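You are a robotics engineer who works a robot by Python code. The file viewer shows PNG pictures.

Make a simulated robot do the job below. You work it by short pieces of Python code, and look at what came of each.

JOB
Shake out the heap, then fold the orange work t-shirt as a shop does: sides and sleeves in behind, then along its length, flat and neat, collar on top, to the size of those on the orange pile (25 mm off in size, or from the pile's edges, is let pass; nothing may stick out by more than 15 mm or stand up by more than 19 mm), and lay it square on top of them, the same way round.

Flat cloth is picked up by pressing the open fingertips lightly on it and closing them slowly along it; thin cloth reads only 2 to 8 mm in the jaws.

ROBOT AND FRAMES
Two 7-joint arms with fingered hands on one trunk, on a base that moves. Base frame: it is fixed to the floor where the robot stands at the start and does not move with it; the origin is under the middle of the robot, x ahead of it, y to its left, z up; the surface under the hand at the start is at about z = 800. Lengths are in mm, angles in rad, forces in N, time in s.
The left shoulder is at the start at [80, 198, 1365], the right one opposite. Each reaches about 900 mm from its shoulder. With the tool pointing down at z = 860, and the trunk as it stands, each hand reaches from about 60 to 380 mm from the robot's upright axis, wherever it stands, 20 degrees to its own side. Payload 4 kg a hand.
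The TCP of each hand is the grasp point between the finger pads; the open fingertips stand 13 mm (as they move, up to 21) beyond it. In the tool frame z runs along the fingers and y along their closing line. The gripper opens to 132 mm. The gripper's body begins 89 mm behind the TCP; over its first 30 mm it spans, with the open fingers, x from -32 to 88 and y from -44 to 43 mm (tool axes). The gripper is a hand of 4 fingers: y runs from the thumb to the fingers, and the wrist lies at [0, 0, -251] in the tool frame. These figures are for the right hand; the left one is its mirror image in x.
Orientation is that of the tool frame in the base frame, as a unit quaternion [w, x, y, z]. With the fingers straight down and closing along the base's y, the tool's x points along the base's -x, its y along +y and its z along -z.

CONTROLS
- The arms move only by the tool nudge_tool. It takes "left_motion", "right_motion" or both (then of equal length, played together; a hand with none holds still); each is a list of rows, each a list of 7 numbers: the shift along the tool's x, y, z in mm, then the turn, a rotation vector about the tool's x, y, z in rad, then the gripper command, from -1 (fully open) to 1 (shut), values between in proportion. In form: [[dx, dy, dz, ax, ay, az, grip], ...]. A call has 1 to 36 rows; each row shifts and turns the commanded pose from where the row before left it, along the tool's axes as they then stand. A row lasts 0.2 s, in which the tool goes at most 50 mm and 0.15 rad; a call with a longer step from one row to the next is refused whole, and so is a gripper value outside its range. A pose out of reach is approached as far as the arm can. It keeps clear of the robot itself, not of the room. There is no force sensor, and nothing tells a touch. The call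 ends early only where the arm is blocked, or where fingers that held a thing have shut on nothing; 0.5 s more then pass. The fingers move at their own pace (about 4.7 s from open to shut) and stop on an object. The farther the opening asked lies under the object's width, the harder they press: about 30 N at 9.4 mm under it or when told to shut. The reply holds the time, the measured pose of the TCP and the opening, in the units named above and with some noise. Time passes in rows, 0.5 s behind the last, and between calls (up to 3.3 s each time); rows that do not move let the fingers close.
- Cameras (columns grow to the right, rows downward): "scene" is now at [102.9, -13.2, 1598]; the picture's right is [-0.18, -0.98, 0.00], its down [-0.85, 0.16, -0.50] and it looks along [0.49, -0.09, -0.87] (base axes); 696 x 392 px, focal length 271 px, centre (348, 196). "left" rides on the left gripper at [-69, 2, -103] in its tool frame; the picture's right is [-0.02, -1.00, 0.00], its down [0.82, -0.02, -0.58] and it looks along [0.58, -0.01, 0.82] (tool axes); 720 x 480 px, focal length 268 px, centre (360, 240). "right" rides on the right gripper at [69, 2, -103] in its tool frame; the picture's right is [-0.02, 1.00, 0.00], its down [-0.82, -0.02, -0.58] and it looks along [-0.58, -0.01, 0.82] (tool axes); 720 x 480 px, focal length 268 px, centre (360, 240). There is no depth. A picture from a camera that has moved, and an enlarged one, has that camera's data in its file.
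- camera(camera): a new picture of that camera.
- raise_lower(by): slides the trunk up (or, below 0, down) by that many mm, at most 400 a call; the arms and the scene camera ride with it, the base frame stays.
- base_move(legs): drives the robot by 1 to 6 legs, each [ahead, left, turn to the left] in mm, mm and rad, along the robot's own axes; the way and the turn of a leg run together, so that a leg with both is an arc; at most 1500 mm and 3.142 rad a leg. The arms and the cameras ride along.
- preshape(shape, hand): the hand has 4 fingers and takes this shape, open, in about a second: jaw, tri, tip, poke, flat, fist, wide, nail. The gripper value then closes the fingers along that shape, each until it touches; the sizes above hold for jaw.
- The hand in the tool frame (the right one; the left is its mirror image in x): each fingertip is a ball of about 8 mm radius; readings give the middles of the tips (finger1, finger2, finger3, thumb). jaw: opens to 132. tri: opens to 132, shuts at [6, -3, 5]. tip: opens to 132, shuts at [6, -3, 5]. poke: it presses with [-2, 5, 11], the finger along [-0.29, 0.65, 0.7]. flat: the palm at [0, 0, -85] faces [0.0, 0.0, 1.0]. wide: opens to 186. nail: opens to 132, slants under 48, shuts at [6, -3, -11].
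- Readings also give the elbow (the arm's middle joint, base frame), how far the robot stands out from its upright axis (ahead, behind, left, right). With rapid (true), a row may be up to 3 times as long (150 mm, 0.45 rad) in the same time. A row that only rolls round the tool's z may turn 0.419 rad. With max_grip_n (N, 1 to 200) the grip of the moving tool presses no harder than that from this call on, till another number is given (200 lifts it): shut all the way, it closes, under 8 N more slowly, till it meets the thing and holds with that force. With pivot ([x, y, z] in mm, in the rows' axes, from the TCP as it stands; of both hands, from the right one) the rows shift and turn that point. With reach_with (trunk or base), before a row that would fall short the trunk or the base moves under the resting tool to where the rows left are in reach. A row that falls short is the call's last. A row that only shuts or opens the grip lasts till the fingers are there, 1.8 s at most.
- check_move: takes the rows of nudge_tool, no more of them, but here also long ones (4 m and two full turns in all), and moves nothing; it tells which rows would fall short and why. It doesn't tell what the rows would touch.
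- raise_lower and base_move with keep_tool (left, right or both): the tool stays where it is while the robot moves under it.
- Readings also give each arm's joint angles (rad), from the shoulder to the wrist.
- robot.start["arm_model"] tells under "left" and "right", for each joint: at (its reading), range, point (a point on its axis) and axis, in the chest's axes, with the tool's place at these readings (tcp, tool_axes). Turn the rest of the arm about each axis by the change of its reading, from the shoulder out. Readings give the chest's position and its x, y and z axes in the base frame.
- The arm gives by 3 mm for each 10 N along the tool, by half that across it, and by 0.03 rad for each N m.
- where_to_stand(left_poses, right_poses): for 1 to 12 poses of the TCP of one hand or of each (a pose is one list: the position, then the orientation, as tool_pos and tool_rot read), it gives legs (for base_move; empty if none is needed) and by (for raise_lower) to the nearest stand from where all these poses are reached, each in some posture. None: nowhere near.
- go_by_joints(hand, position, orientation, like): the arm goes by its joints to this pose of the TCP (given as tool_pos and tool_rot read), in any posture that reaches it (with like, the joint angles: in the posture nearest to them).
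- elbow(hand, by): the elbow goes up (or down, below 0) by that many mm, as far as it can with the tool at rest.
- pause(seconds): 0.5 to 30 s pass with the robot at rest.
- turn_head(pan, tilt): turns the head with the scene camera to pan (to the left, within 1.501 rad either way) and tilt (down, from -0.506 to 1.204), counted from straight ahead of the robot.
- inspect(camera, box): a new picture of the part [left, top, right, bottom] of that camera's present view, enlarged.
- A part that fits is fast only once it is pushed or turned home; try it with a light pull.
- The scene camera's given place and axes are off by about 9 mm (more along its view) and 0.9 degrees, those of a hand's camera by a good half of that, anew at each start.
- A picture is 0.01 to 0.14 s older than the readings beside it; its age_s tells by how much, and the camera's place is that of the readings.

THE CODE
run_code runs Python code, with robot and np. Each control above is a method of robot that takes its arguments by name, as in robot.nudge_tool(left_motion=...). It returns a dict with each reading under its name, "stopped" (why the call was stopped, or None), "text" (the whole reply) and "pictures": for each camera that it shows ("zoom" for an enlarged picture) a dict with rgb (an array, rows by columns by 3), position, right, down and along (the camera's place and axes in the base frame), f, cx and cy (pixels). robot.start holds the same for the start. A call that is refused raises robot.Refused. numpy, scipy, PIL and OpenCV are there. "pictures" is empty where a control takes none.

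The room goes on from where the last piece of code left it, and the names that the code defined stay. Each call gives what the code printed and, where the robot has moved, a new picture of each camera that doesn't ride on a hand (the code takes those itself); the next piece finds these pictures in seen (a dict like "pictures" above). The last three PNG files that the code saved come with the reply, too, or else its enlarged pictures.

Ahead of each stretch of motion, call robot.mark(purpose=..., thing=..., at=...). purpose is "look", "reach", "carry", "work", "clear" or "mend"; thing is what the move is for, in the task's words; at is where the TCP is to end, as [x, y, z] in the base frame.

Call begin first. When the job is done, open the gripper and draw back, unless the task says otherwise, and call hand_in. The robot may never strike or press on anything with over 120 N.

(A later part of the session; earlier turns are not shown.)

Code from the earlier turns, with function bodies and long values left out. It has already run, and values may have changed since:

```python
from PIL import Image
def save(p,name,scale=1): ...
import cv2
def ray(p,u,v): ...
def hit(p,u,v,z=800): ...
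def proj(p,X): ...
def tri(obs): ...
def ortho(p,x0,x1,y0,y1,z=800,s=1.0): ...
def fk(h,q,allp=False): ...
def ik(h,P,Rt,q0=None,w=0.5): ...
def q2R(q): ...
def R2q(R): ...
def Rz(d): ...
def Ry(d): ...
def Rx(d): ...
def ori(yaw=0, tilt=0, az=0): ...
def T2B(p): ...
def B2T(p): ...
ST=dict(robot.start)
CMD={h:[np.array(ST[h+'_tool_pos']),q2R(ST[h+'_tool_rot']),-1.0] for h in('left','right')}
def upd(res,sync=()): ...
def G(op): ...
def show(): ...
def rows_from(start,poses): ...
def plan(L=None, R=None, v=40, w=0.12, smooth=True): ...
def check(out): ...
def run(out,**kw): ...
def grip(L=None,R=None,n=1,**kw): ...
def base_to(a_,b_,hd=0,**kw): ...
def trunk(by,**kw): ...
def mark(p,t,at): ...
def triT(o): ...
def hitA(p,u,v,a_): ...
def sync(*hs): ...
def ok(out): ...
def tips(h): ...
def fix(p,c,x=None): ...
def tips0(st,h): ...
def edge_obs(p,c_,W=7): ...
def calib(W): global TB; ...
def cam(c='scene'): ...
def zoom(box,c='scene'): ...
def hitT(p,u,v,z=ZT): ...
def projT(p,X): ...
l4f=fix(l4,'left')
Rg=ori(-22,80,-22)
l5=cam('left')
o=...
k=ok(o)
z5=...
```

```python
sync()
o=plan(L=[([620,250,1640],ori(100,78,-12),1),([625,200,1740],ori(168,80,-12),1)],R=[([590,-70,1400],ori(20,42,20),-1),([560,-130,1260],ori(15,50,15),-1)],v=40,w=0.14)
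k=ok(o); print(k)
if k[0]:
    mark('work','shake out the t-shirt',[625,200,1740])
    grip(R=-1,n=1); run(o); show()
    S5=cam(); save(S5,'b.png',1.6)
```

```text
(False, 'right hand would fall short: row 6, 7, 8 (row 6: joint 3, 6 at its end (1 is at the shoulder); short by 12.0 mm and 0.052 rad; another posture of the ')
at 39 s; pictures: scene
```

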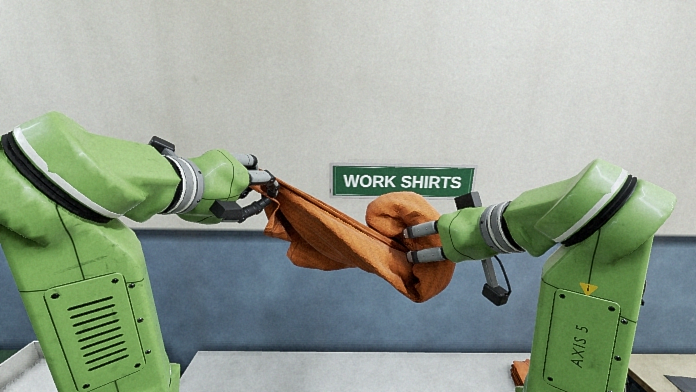

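```python
o=plan(L=[([620,250,1640],ori(100,78,-12),1),([625,200,1740],ori(168,80,-12),1)],R=[([600,-70,1390],ori(15,55,15),-1),([580,-130,1260],ori(10,55,10),-1)],v=40,w=0.14)
k=ok(o); print(k)
if k[0]:
    mark('work','shake out the t-shirt',[625,200,1740])
    grip(R=-1,n=1); run(o); show()
    S5=cam(); save(S5,'b.png',1.6)
```

```text
(True, '')
t 44.8 stopped None base T [ 44.17 123.83] hdg -0.6 chest z 1364.5
left T [ 624.03  204.09 1741.4 ] cmd [ 625.  200. 1740.] z [ 0.96 -0.2  -0.17] y [-0.21 -0.98 -0.  ] open 0.0 q [-0.239, 1.405, 0.908, 0.951, 2.217, 2.361, 0.681] elb [ 378.6  255.9 1477. ]
right T [ 579.91 -132.96 1260.1 ] cmd [ 580. -130. 1260.] z [ 0.8   0.14 -0.58] y [-0.17  0.98 -0.01] open 130.9 q [0.335, -0.164, 1.14, 1.806, 2.674, 2.382, 0.482] elb [ 241.94 -118.53 1135.  ]
at 45 s; pictures: scene, b.png
```

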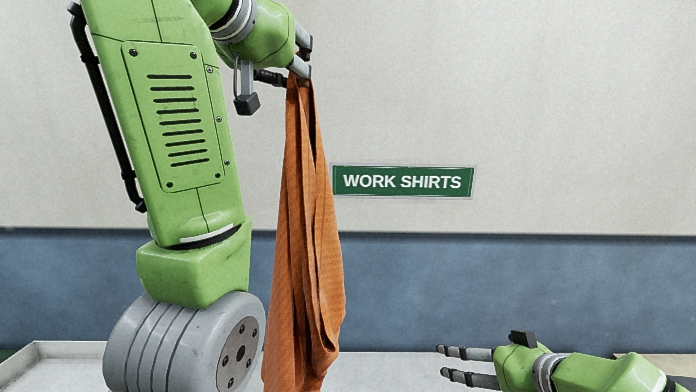

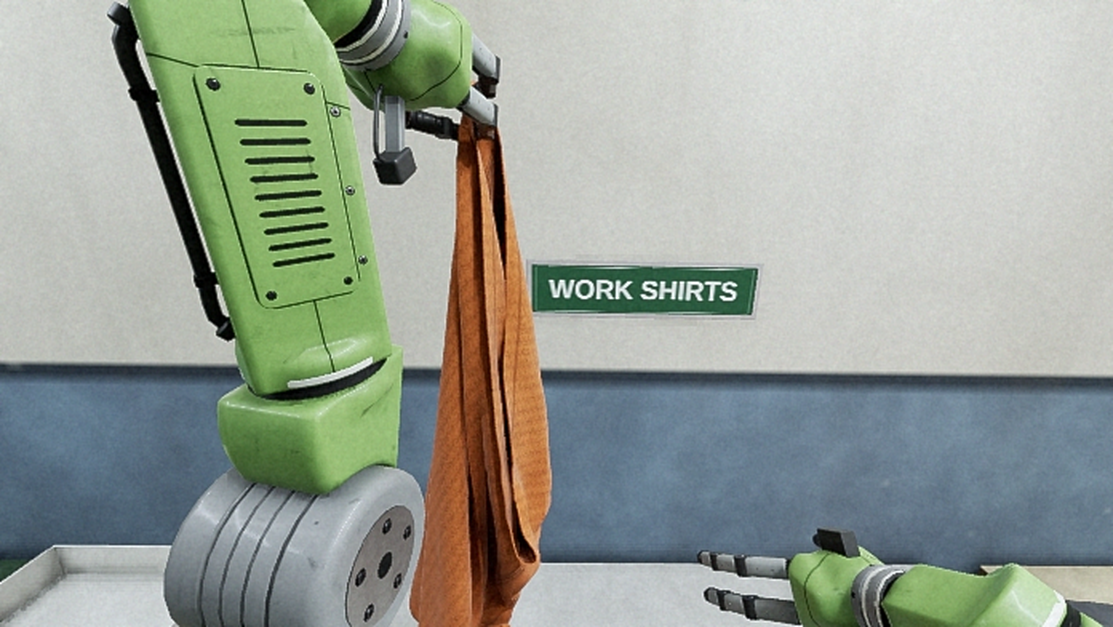

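```python
mark('look','hanging t-shirt',B2T(ST['left_tool_pos']))
zu=zoom([230,50,380,230]); save(zu,'c.png',1.5)
upd(robot.turn_head(pan=0.0,tilt=0.65))
S6=cam(); z6=zoom([230,130,400,340]); save(z6,'a.png',1.8)
r6=cam('right'); save(r6,'b.png',1.4)
```

```text
at 48 s; pictures: scene, c.png, a.png, b.png
```

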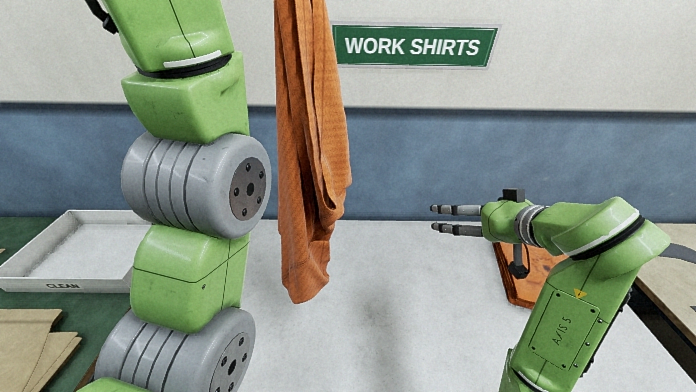

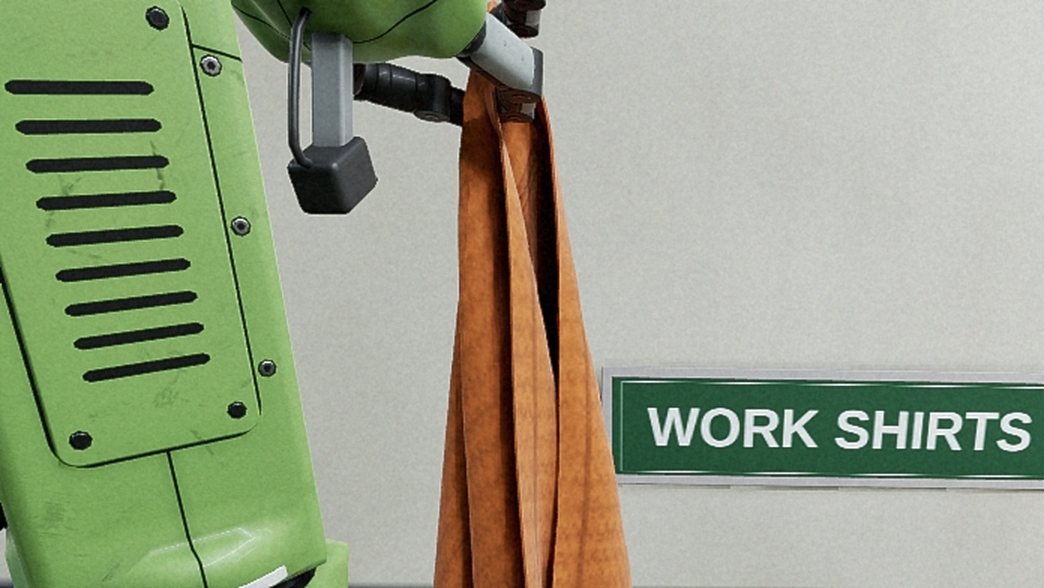

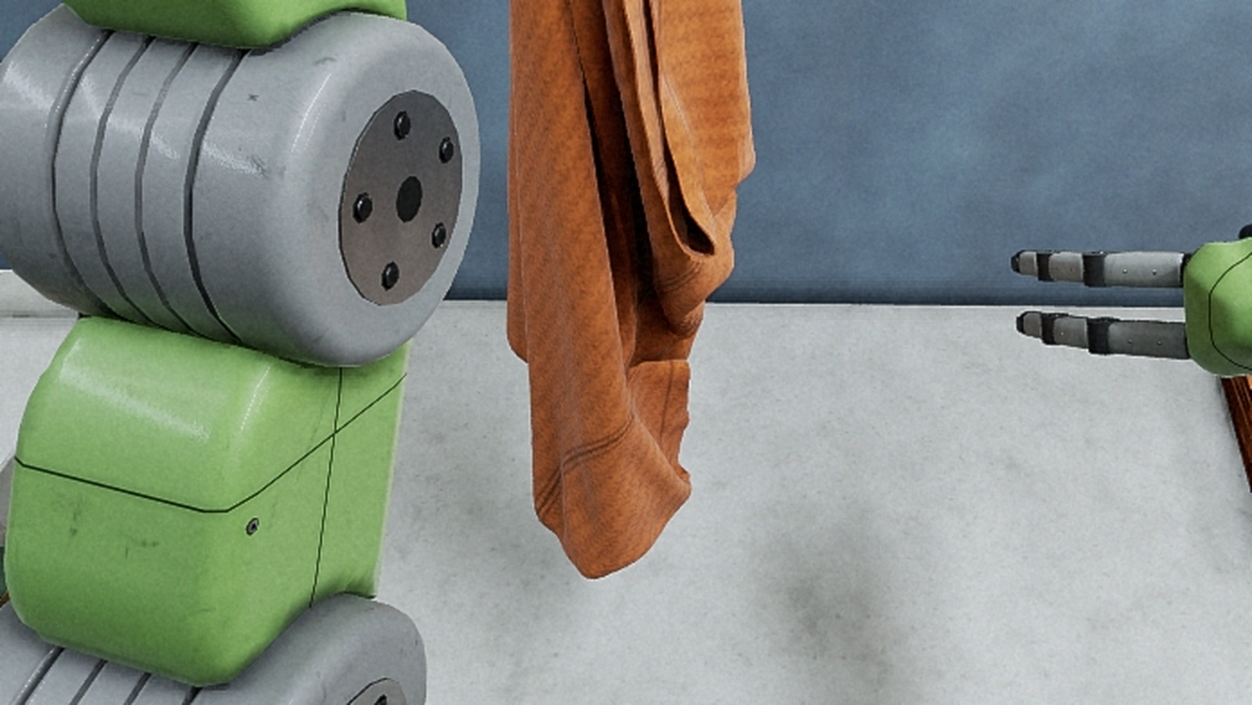

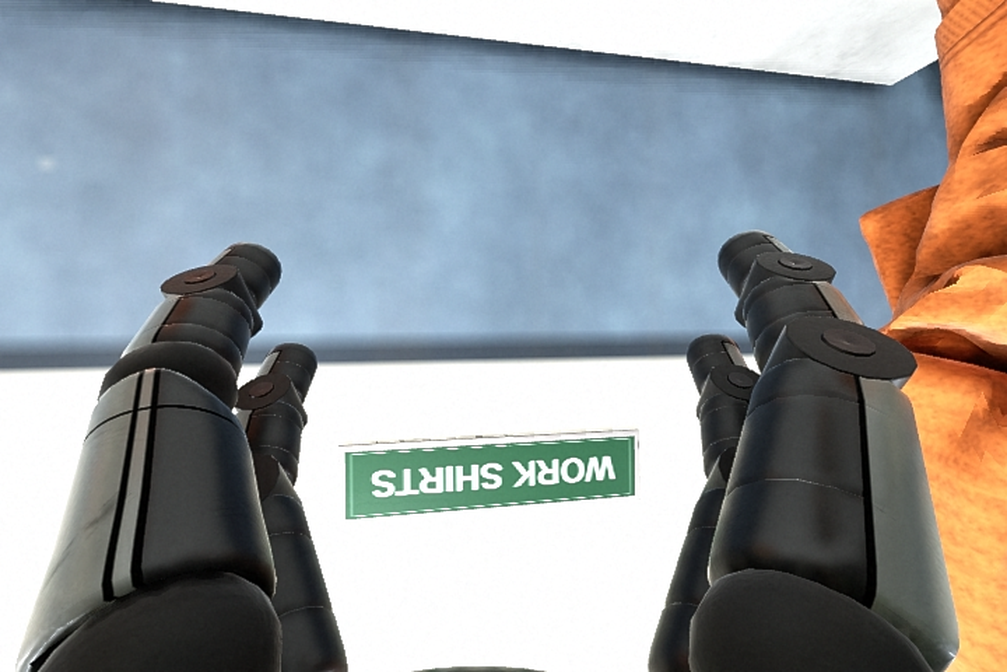

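```python
z7=zoom([290,170,370,250]); save(z7,'a.png',1.7)
r7=zoom([570,120,720,330],'right'); save(r7,'b.png',1.5)
l7=cam('left'); save(l7,'c.png',1.3)
for a_ in(560,600,640): print(hitA(z6,712/1.8,257/1.8,a_),hitA(z6,592/1.8,578/1.8,a_))
```

```text
[ 560.    133.41 1291.1 ] [560.   229.04 953.23]
[ 600.    134.18 1256.51] [600.   239.64 883.93]
[ 640.    134.95 1221.93] [640.   250.24 814.62]
at 49 s; pictures: a.png, b.png, c.png
```

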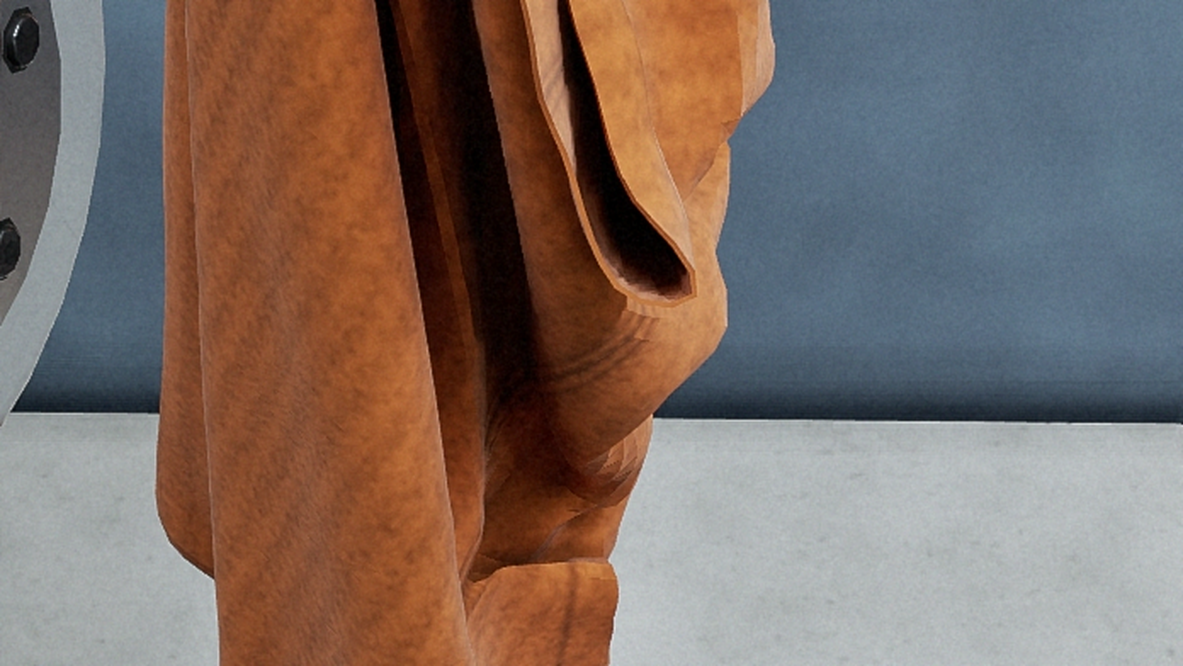

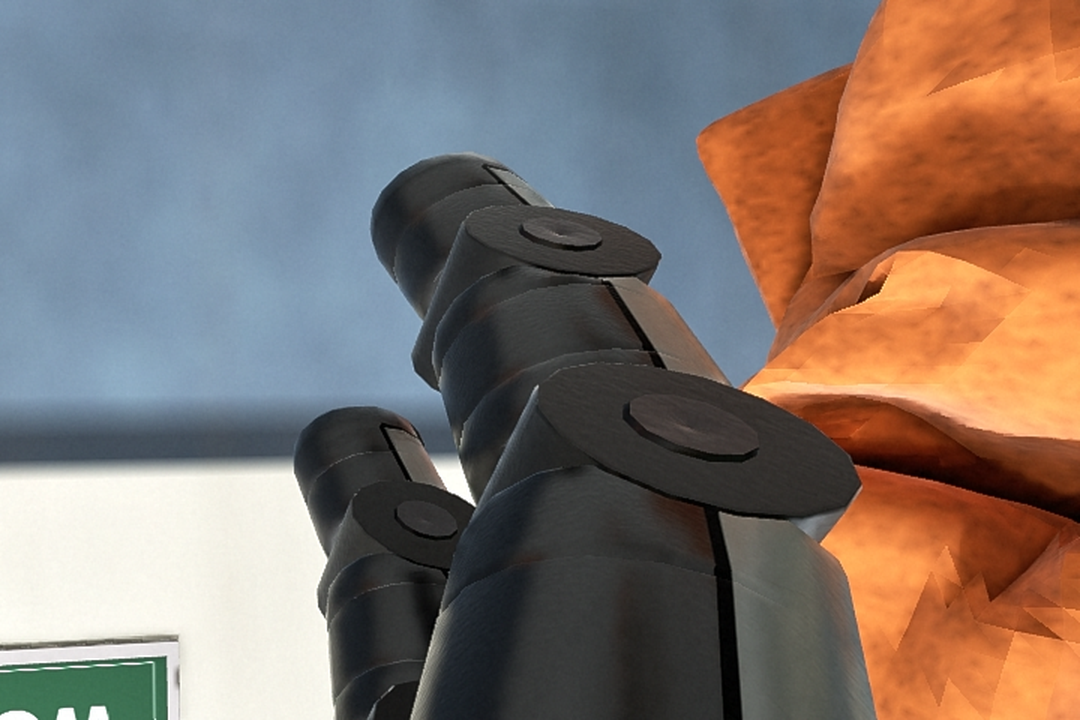

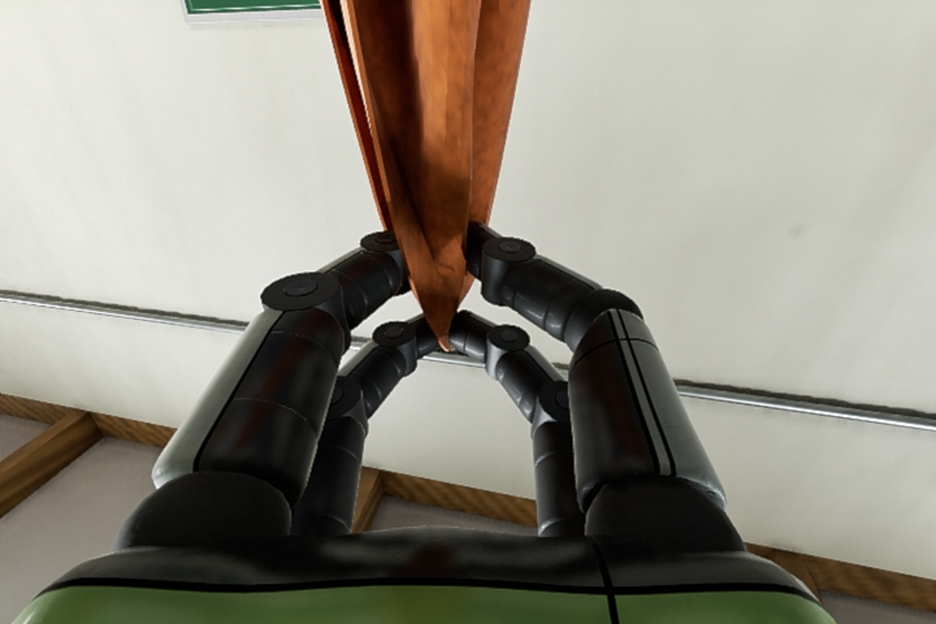

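```python
sync()
tgt=np.array([595,145,1280.])
for az,tilt in[(35,75),(30,72),(25,70),(20,70)]:
    Rg=ori(az,tilt,az); pre=tgt-Rg[:,2]*95
    k=ok(plan(R=[(pre,Rg,G(70)),(tgt,Rg,G(70))],v=40,w=0.14)); print(az,tilt,k)
    if k[0]: break
if k[0]:
    mark('reach','second hem corner of the t-shirt',tgt)
    run(plan(R=[(pre,Rg,G(70))],v=40,w=0.14)); show()
    z8=zoom([290,170,370,250]); save(z8,'a.png',1.5)
    r8=cam('right'); save(r8,'b.png',1.6)
```

```text
35 75 (True, '')
t 51.7 stopped None base T [ 44.13 123.92] hdg -0.6 chest z 1364.5
left T [ 623.73  204.63 1741.3 ] cmd [ 624.12  204.13 1741.4 ] z [ 0.96 -0.2  -0.17] y [-0.21 -0.98 -0.  ] open 0.0 q [-0.241, 1.405, 0.909, 0.949, 2.215, 2.363, 0.679] elb [ 378.6  255.9 1477. ]
right T [ 520.58   92.73 1304.1 ] cmd [ 519.83   92.37 1304.59] z [ 0.79  0.55 -0.25] y [-0.57  0.82 -0.  ] open 70.3 q [-0.152, 0.024, 0.522, 2.452, 2.878, 2.096, 0.785] elb [ 239.37  -56.9  1072.  ]
at 52 s; pictures: scene, a.png, b.png
```

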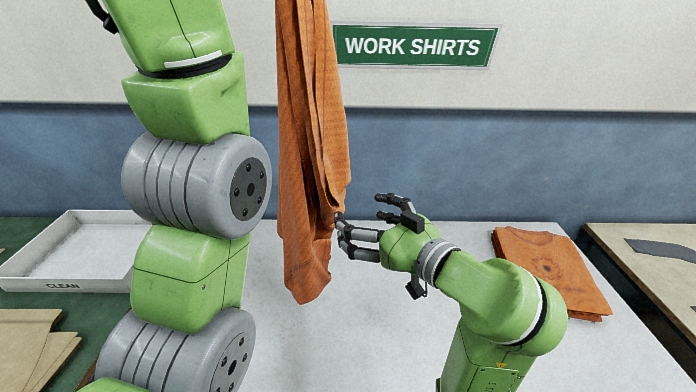

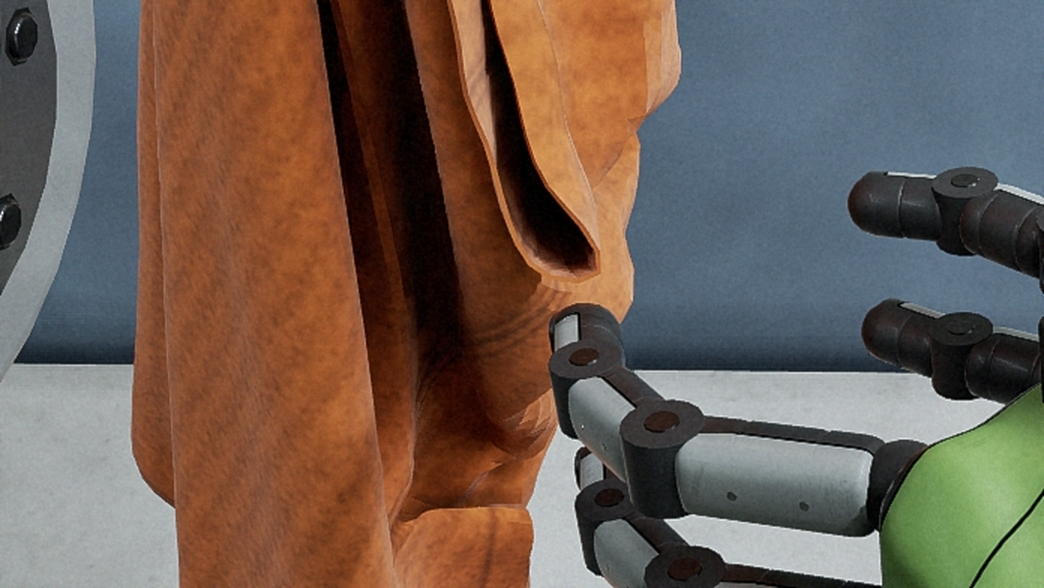

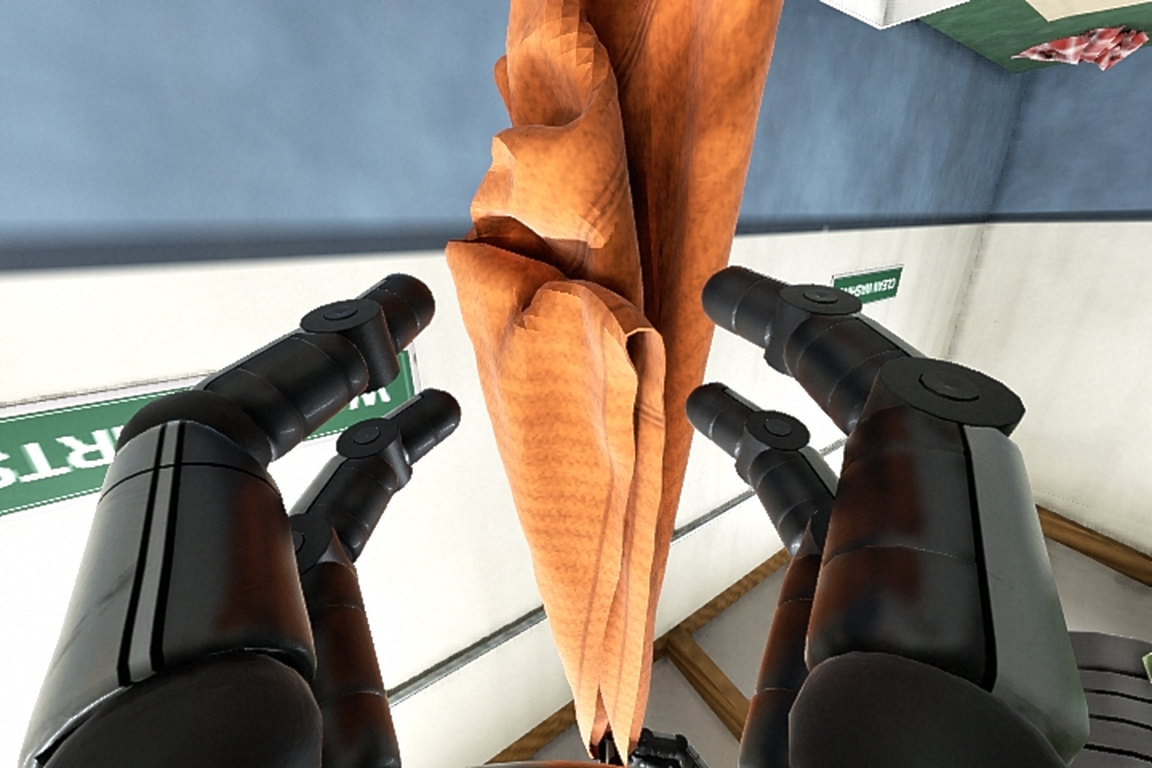

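```python
r9=zoom([320,150,450,280],'right'); save(r9,'b.png',1.5)
print(triT([(z8,570/1.5,278/1.5),(r8,645/1.6,329/1.6)]))
print(triT([(z8,597/1.5,262/1.5),(r8,628/1.6,336/1.6)]))
im=cv2.resize(np.asarray(r9['rgb']).astype('uint8'),None,fx=1.5,fy=1.5,interpolation=cv2.INTER_CUBIC)
for (u,v),col in zip([(570,278),(597,258),(530,258),(465,90),(530,150)],[(255,0,0),(0,255,0),(0,0,255),(255,0,255),(0,255,255)]):
    for a_ in range(540,660,10):
        p=projT(r9,hitA(z8,u/1.5,v/1.5,a_))*1.5; cv2.circle(im,(int(p[0]),int(p[1])),3,col,-1)
        if a_%20==0: cv2.putText(im,str(a_),(int(p[0])+4,int(p[1])),0,.4,col,1)
Image.fromarray(im).save('b.png')
```

```text
(array([ 540.58,  140.45, 1305.15]), array([0.6, 0.6]))
(array([ 543.4 ,  134.14, 1307.62]), array([0.2, 0.2]))
at 52 s; pictures: b.png
```

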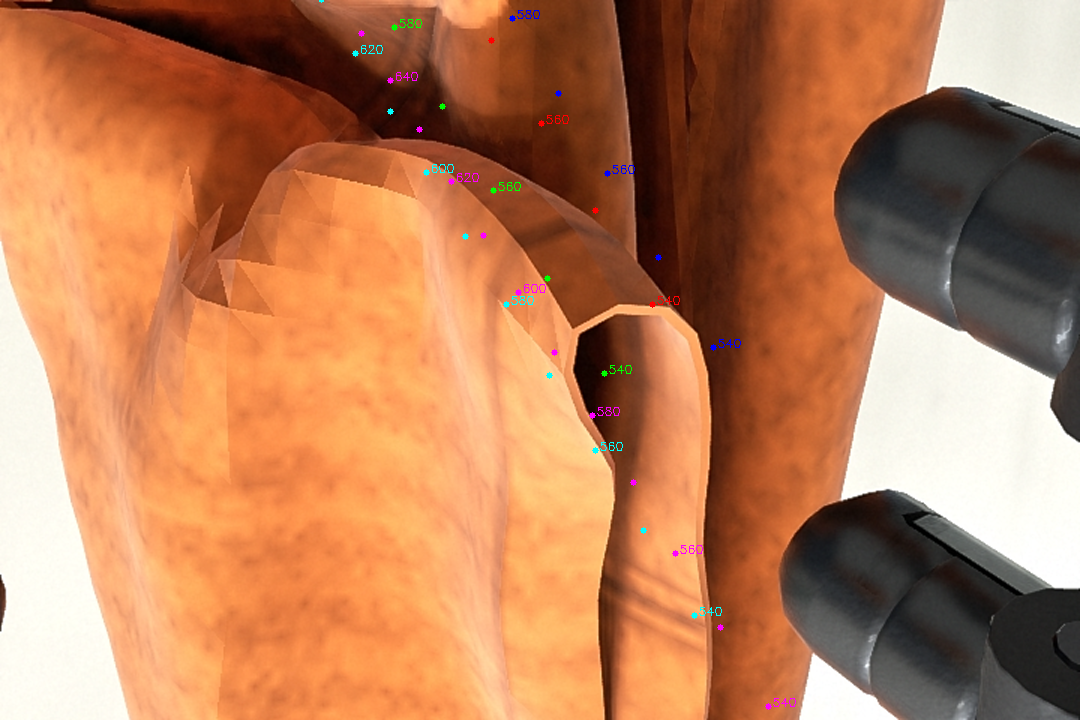

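```python
z9=zoom([305,175,355,240]); r10=zoom([370,170,430,300],'right'); z10=zoom([290,100,360,190])
def enh(p,name,s=1.5,crop=None):
    g=np.asarray(p['rgb']).astype('uint8'); lab=cv2.cvtColor(cv2.GaussianBlur(g,(0,0),.8),cv2.COLOR_RGB2LAB); lab[...,0]=cv2.createCLAHE(3,(4,4)).apply(lab[...,0])
    Image.fromarray(cv2.resize(cv2.cvtColor(lab,cv2.COLOR_LAB2RGB),None,fx=s,fy=s,interpolation=cv2.INTER_CUBIC)).save(name)
enh(z9,'a.png',1.8); enh(r10,'b.png',1.5); enh(z10,'c.png',1.5)
```

```text
at 52 s; pictures: a.png, b.png, c.png
```

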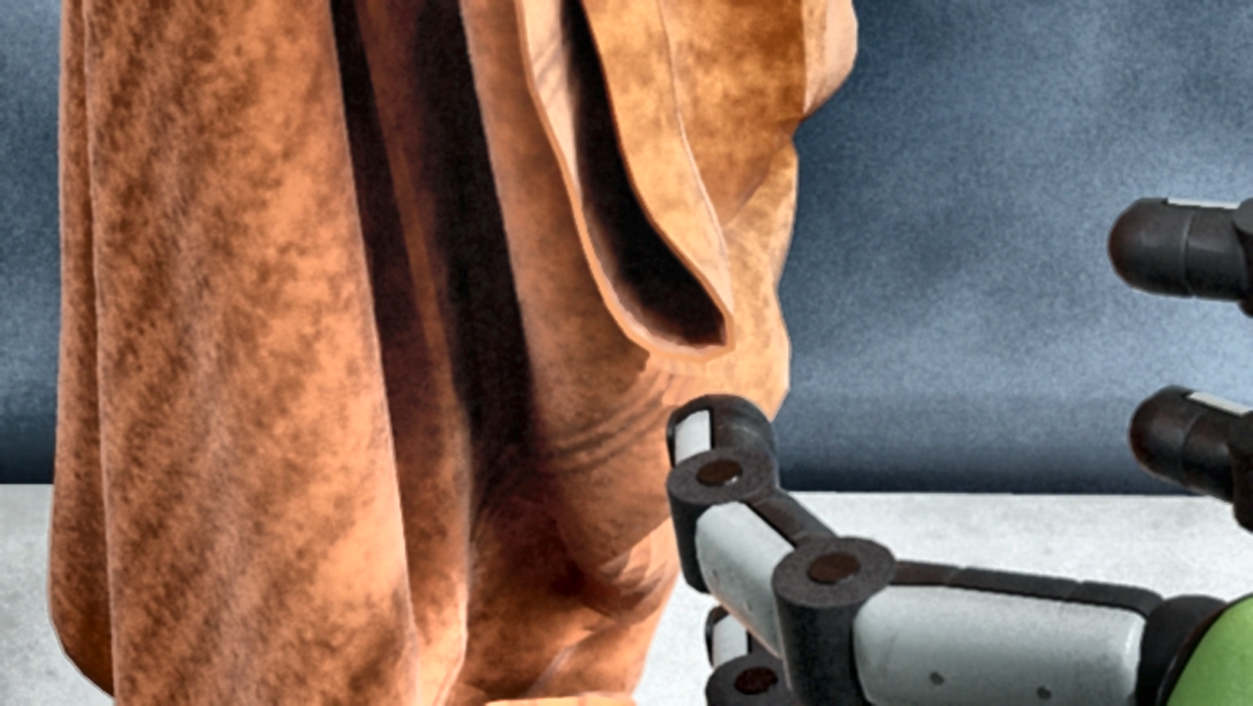

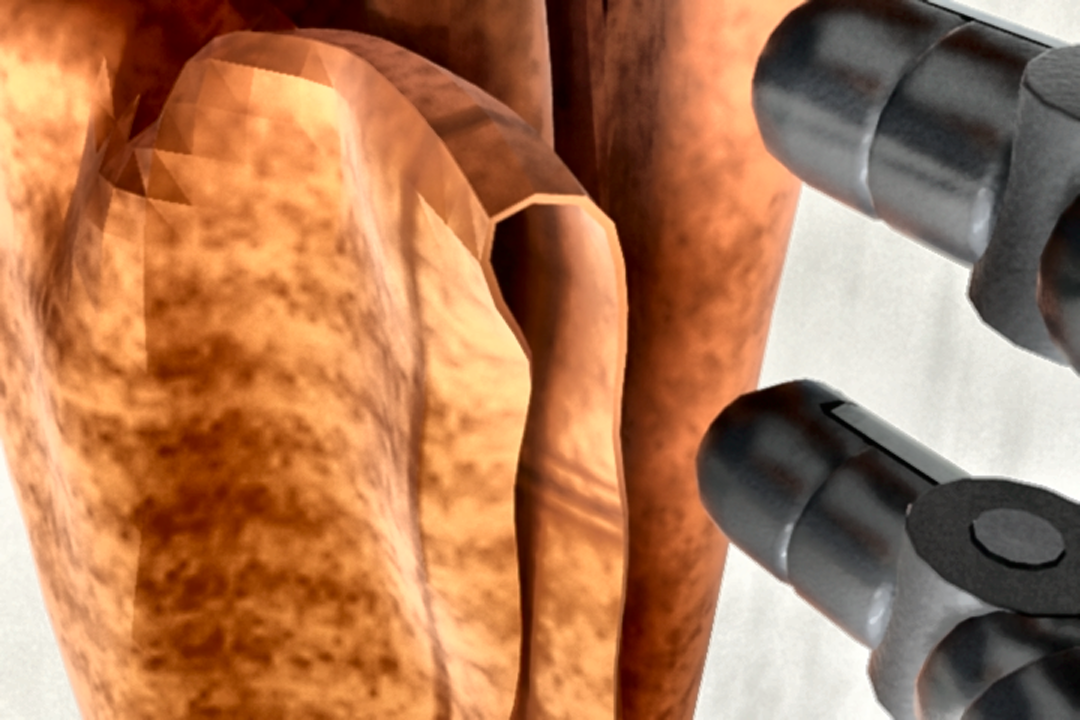

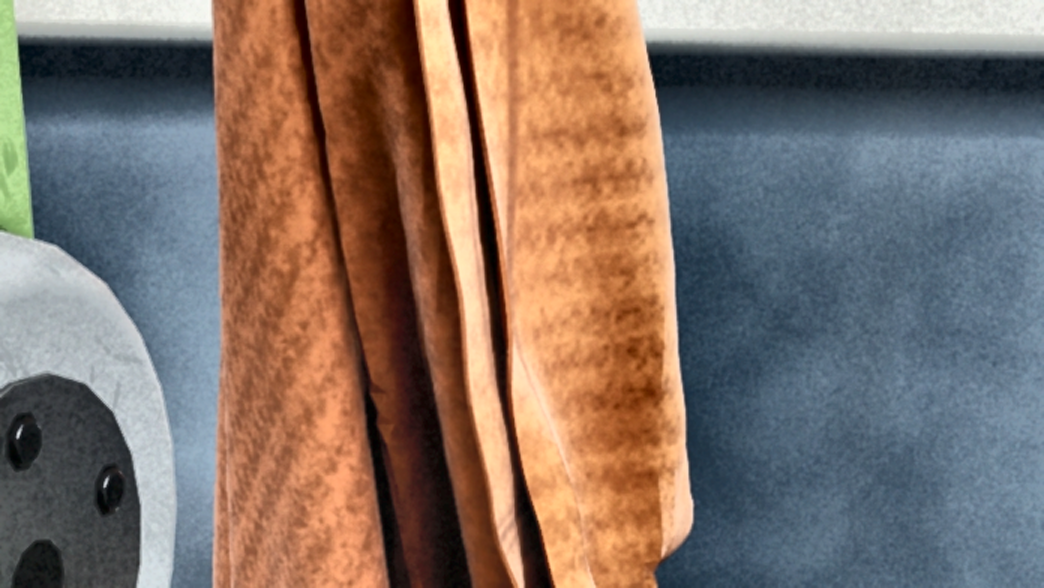

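```python
l9=zoom([260,130,430,290],'left'); enh(l9,'a.png',1.5)
l10=zoom([230,0,430,170],'left'); enh(l10,'b.png',1.5)
r11=zoom([330,360,450,480],'right'); enh(r11,'c.png',1.3)
print(triT([(z9,533/1.8,88/1.8),(r10,622/1.5,520/1.5)]))
print(triT([(z9,690/1.8,358/1.8),(r10,585/1.5,198/1.5)]),triT([(z9,730/1.8,345/1.8),(r10,492/1.5,220/1.5)]))
```

```text
(array([ 550.36,  165.05, 1353.76]), array([1.9, 1.9]))
(array([ 538.78,  141.91, 1305.54]), array([0.1, 0.1])) (array([ 542.72,  134.12, 1306.6 ]), array([1.6, 1.6]))
at 52 s; pictures: a.png, b.png, c.png
```

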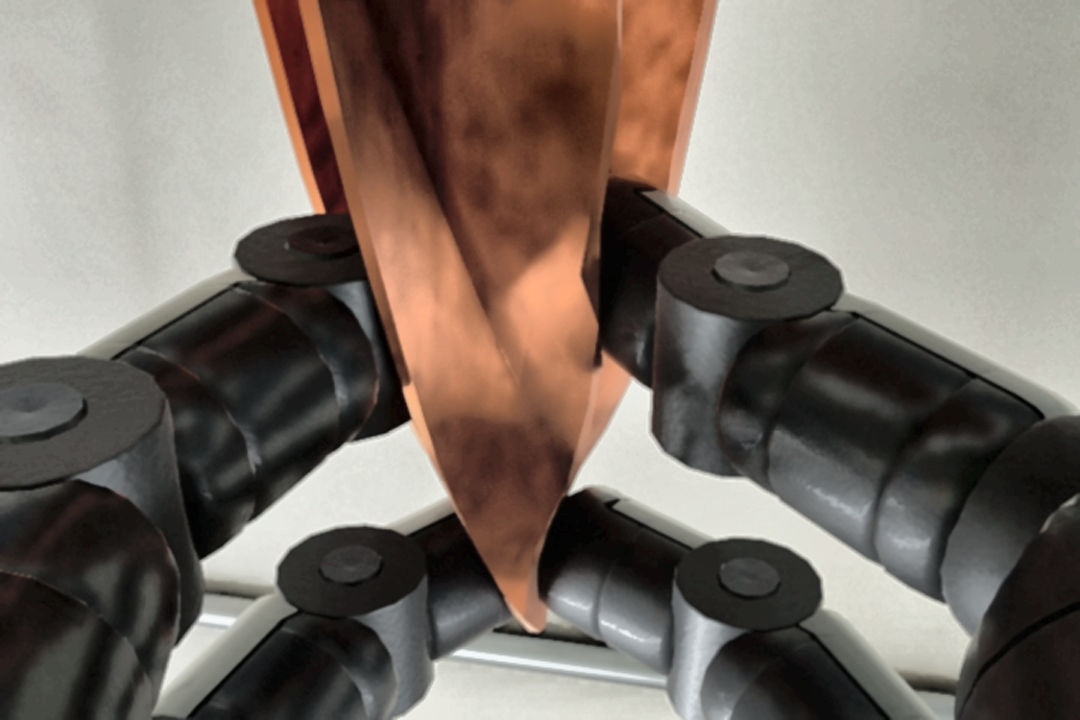

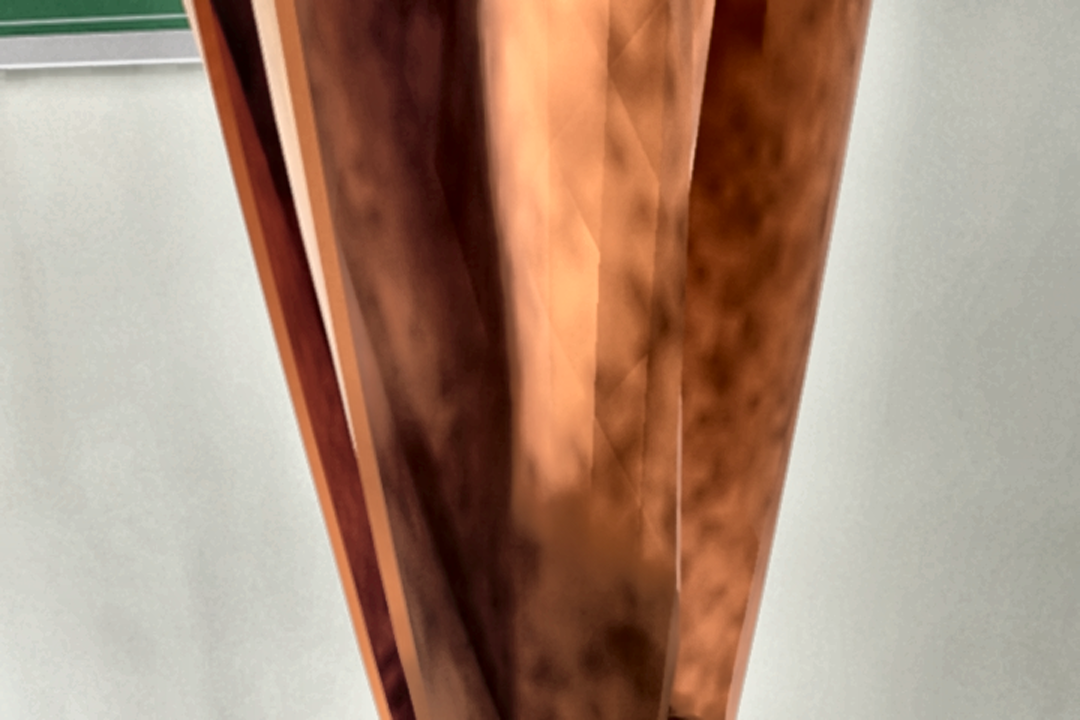

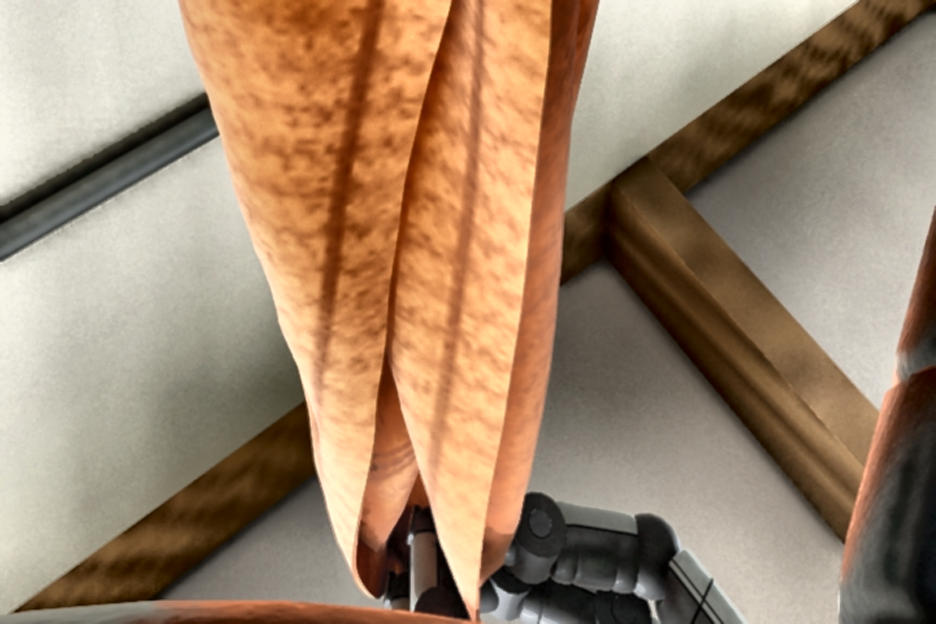

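```python
def curve3(pA,A,sA,pB,B,sB):
    B=np.array(B,float); t=np.linspace(0,len(B)-1,200); Bd=np.stack([np.interp(t,np.arange(len(B)),B[:,k]) for k in(0,1)],1); out=[]
    for u,v in A:
        best=min((tri([(pA,u/sA,v/sA),(pB,x/sB,y/sB)]) for x,y in Bd),key=lambda r_:r_[1][0]); out.append(np.r_[B2T(best[0]),best[1][0]])
    return np.array(out)
print(curve3(z9,[(690,358),(640,340),(605,300),(580,230),(565,165),(530,85),(518,0)],1.8,r10,[(585,198),(610,220),(625,280),(620,430),(625,540),(620,720)],1.5))
print(curve3(z9,[(730,345),(728,310),(690,265),(645,205),(620,130),(585,0)],1.8,r10,[(492,220),(485,260),(528,355),(530,380),(517,490),(520,640),(512,720)],1.5))
print('hem stitch, left layer inside',triT([(z9,566/1.8,52/1.8),(r10,530/1.5,468/1.5)]))
print('hem stitch right layer',curve3(z9,[(722,250),(690,160),(672,90),(660,0)],1.8,r10,[(408,200),(412,300),(418,400),(415,480),(428,600),(445,720)],1.5))
print([B2T(x) for x in tips('right')])
```

```text
[[ 532.6   141.55 1311.08    0.  ]
 [ 540.75  149.35 1308.87    1.12]
 [ 547.49  155.7  1311.39    0.72]
 [ 549.51  160.06 1324.      0.01]
 [ 551.32  162.21 1336.04    0.04]
 [ 555.69  167.6  1348.89    0.01]
 [ 555.24  168.75 1365.62    0.06]]
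[[ 542.72  134.12 1306.6     1.55]
 [ 546.76  135.67 1309.42    0.  ]
 [ 554.5   142.22 1312.72    0.01]
 [ 564.15  150.13 1317.87    0.02]
 [ 559.54  153.67 1337.12    0.05]
 [ 566.95  159.12 1357.85    0.  ]]
hem stitch, left layer inside (array([ 564.74,  161.09, 1350.33]), array([1.6, 1.6]))
hem stitch right layer [[ 563.06  136.91 1309.25    0.19]
 [ 569.87  142.56 1323.27    0.04]
 [ 572.8   145.58 1335.78    0.01]
 [ 575.27  147.38 1352.37    0.01]]
[array([ 496.3 ,  128.5 , 1285.09]), array([ 503.75,  132.99, 1320.13]), array([ 553.13,   63.2 , 1320.39]), array([ 545.34,   57.6 , 1284.24])]
at 52 s; pictures: none, as the robot has not moved
```

```python
sync(); tgt=np.array([560,146,1326.])
for az,tilt in[(0,80),(5,80),(10,80),(15,80),(20,80),(5,70),(10,70),(15,70),(10,90)]:
    Rg=ori(az,tilt,az); pre=tgt-Rg[:,2]*42
    print(az,tilt,ok(plan(R=[([505,120,1320],ori((az+35)/2,tilt,(az+35)/2),G(56)),(pre,Rg,G(56)),(tgt,Rg,G(56))],v=25,w=0.14)))
```

```text
0 80 (True, '')
5 80 (True, '')
10 80 (True, '')
15 80 (True, '')
20 80 (True, '')
5 70 (True, '')
10 70 (True, '')
15 70 (True, '')
10 90 (True, '')
at 52 s; pictures: scene
```

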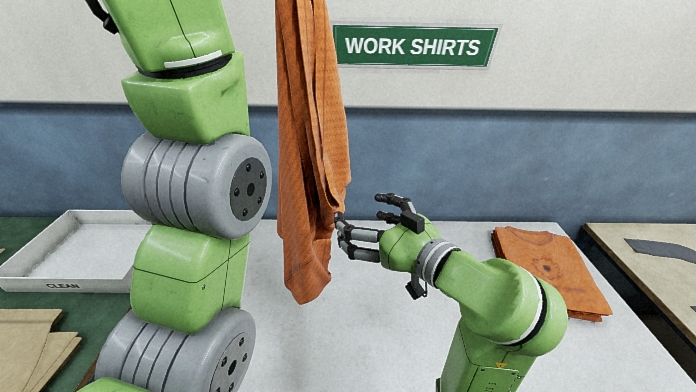

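```python
az,tilt=3,82; tgt=np.array([560,148,1330.]); Rg=Rx(-10)@ori(az,tilt,az); pre=tgt-Rg[:,2]*42
print(Rg)
o=plan(R=[([505,120,1320],ori(19,tilt,19),G(56)),(pre,Rg,G(56)),(tgt,Rg,G(56))],v=20,w=0.14); k=ok(o); print(k)
if k[0]:
    mark('reach','second hem corner of the t-shirt',tgt)
    run(o); r12=cam('right'); save(r12,'a.png',1.3)
    grip(R=1,n=2); show(); print(ST['right_fingertips'])
    save(cam('right'),'b.png',1.3); save(zoom([290,170,370,250]),'c.png',1.3)
```

```text
[[-0.14 -0.05  0.99]
 [-0.18  0.98  0.03]
 [-0.97 -0.17 -0.15]]
(True, '')
t 57.5 stopped None base T [ 44.17 123.83] hdg -0.6 chest z 1367.8
left T [ 623.69  205.35 1741.3 ] cmd [ 623.73  204.63 1741.3 ] z [ 0.97 -0.2  -0.17] y [-0.21 -0.98 -0.  ] open 0.0 q [-0.241, 1.396, 0.897, 0.979, 2.204, 2.379, 0.668] elb [ 381.15  254.67 1477.  ]
right T [ 560.21  147.98 1329.5 ] cmd [ 560.  148. 1330.] z [ 0.99  0.02 -0.15] y [-0.05  0.98 -0.17] open 0.0 q [-0.855, 0.133, 0.532, 2.145, 1.765, 1.803, 1.072] elb [ 220.73   41.48 1092.  ]
[[18.4, 11.6, 5.5], [-17.9, 6.8, 7.0], [-17.3, -9.4, 5.9], [19.5, -2.0, 5.8]]
at 58 s; pictures: scene, a.png, b.png, c.png
```

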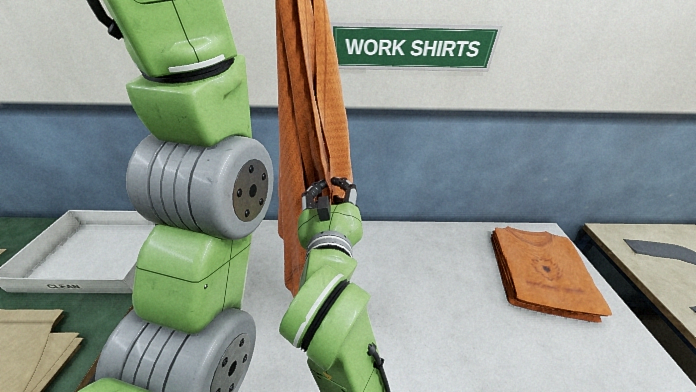

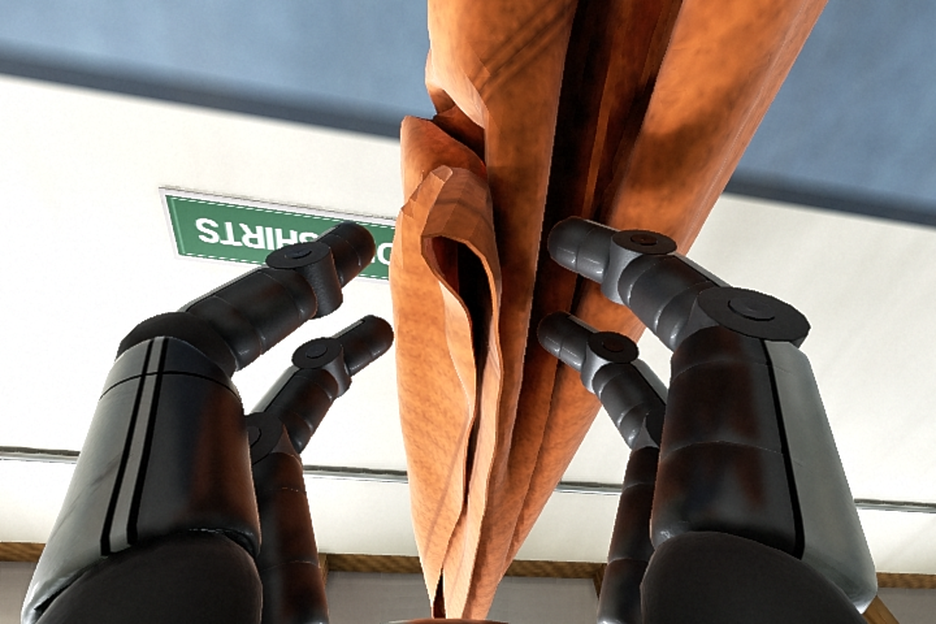

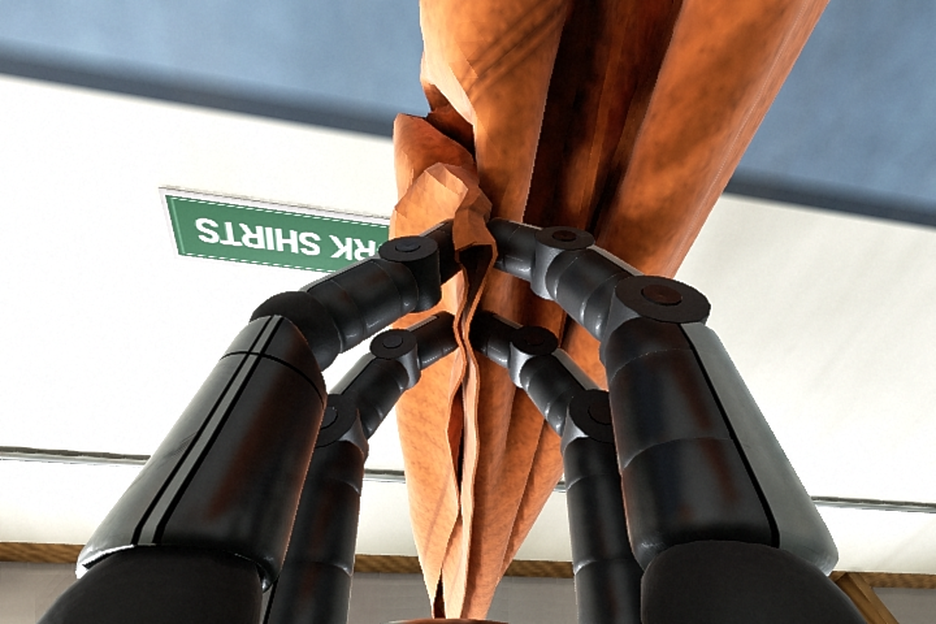

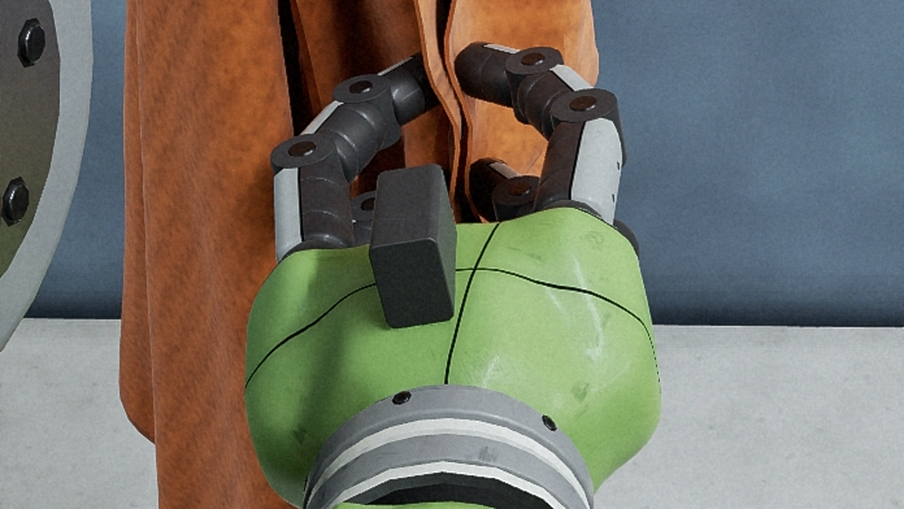

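```python
sync()
o=plan(L=[([610,290,1690],ori(200,75,-10),1),([600,329,1610],ori(235,70,-8),1)],R=[([590,10,1430],ori(45,75,5),1),([600,-81,1610],ori(90,70,8),1)],v=40,w=0.14)
print([round(np.linalg.norm(x[0]-y[0])) for x,y in zip(o['left'],o['right'])])
k=ok(o); print(k)
if k[0]:
    mark('work','shake out the t-shirt',[600,-81,1610])
    run(o); show()
    S7=cam(); save(S7,'a.png',1.7)
```

```text
[399, 383, 375, 375, 376, 372, 367, 369, 377, 391, 410]
(True, '')
t 60.5 stopped None base T [ 44.17 123.83] hdg -0.6 chest z 1371.6
left T [ 599.12  328.15 1610.2 ] cmd [ 600.  329. 1610.] z [ 0.93 -0.13 -0.35] y [ 0.24 -0.49  0.84] open 0.0 q [0.175, 0.833, 1.407, 0.99, 2.33, 2.674, 1.576] elb [ 351.97  358.89 1391.  ]
right T [ 598.41  -80.89 1611.2 ] cmd [ 600.  -81. 1610.] z [ 0.93  0.13 -0.33] y [-0.35  0.09 -0.93] open 0.0 q [0.15, 0.824, 1.405, 0.995, 2.354, 2.634, -0.927] elb [ 349.77 -111.4  1389.  ]
at 61 s; pictures: scene, a.png
```

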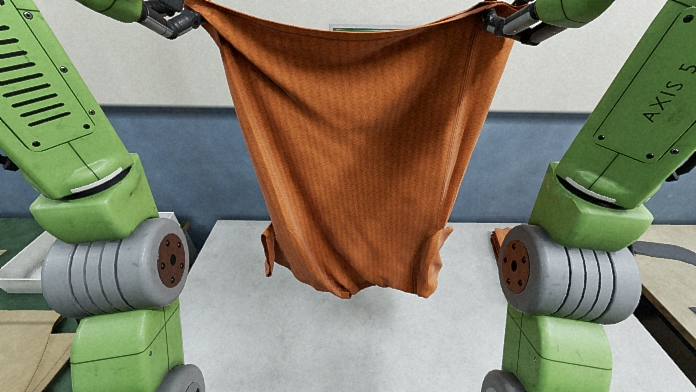

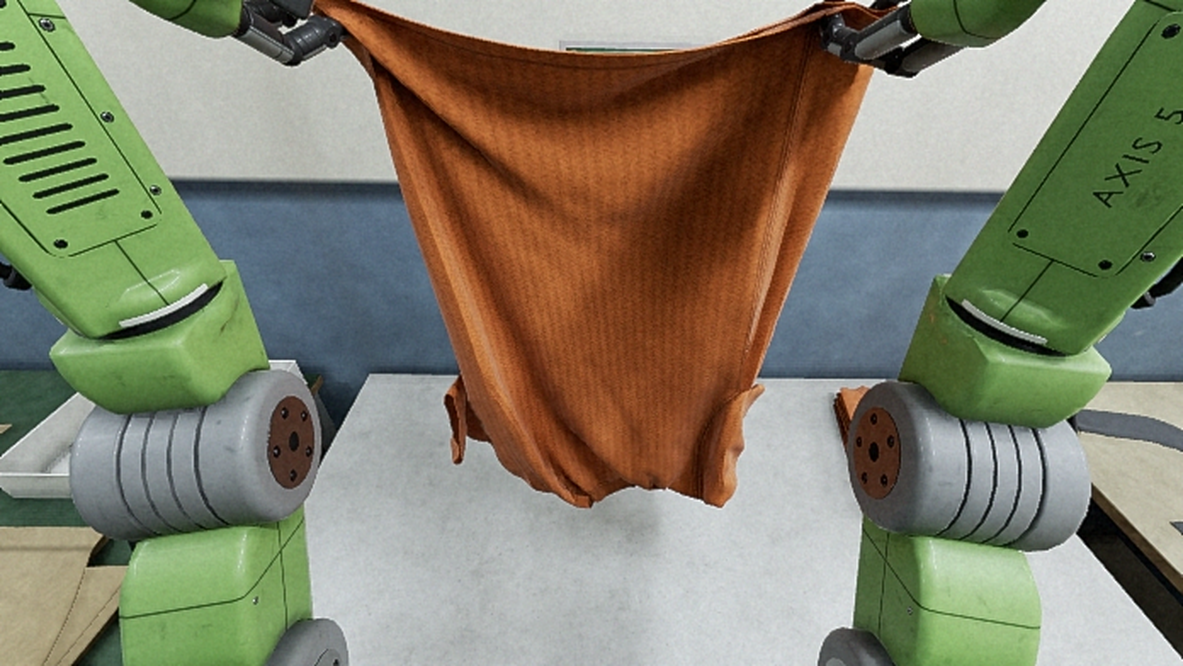

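```python
z11=zoom([245,195,470,315]); enh(z11,'a.png',1.9)
z12=zoom([400,0,540,140]); enh(z12,'b.png',1.4)
print([hitA(S7,u,v,600) for u,v in[(347,297),(425,297),(385,287),(270,277),(265,232),(450,228)]])
Image.fromarray(np.vstack([cam('left')['rgb'],cam('right')['rgb']]).astype('uint8')).save('hands.png')
```

```text
[array([600.  , 116.41, 919.28]), array([ 600.  , -108.78,  921.76]), array([600.  ,  11.95, 970.9 ]), array([ 600.  ,  322.19, 1013.8 ]), array([ 600.  ,  305.68, 1185.13]), array([ 600.  , -110.13, 1203.44])]
at 64 s; pictures: a.png, b.png, hands.png
```

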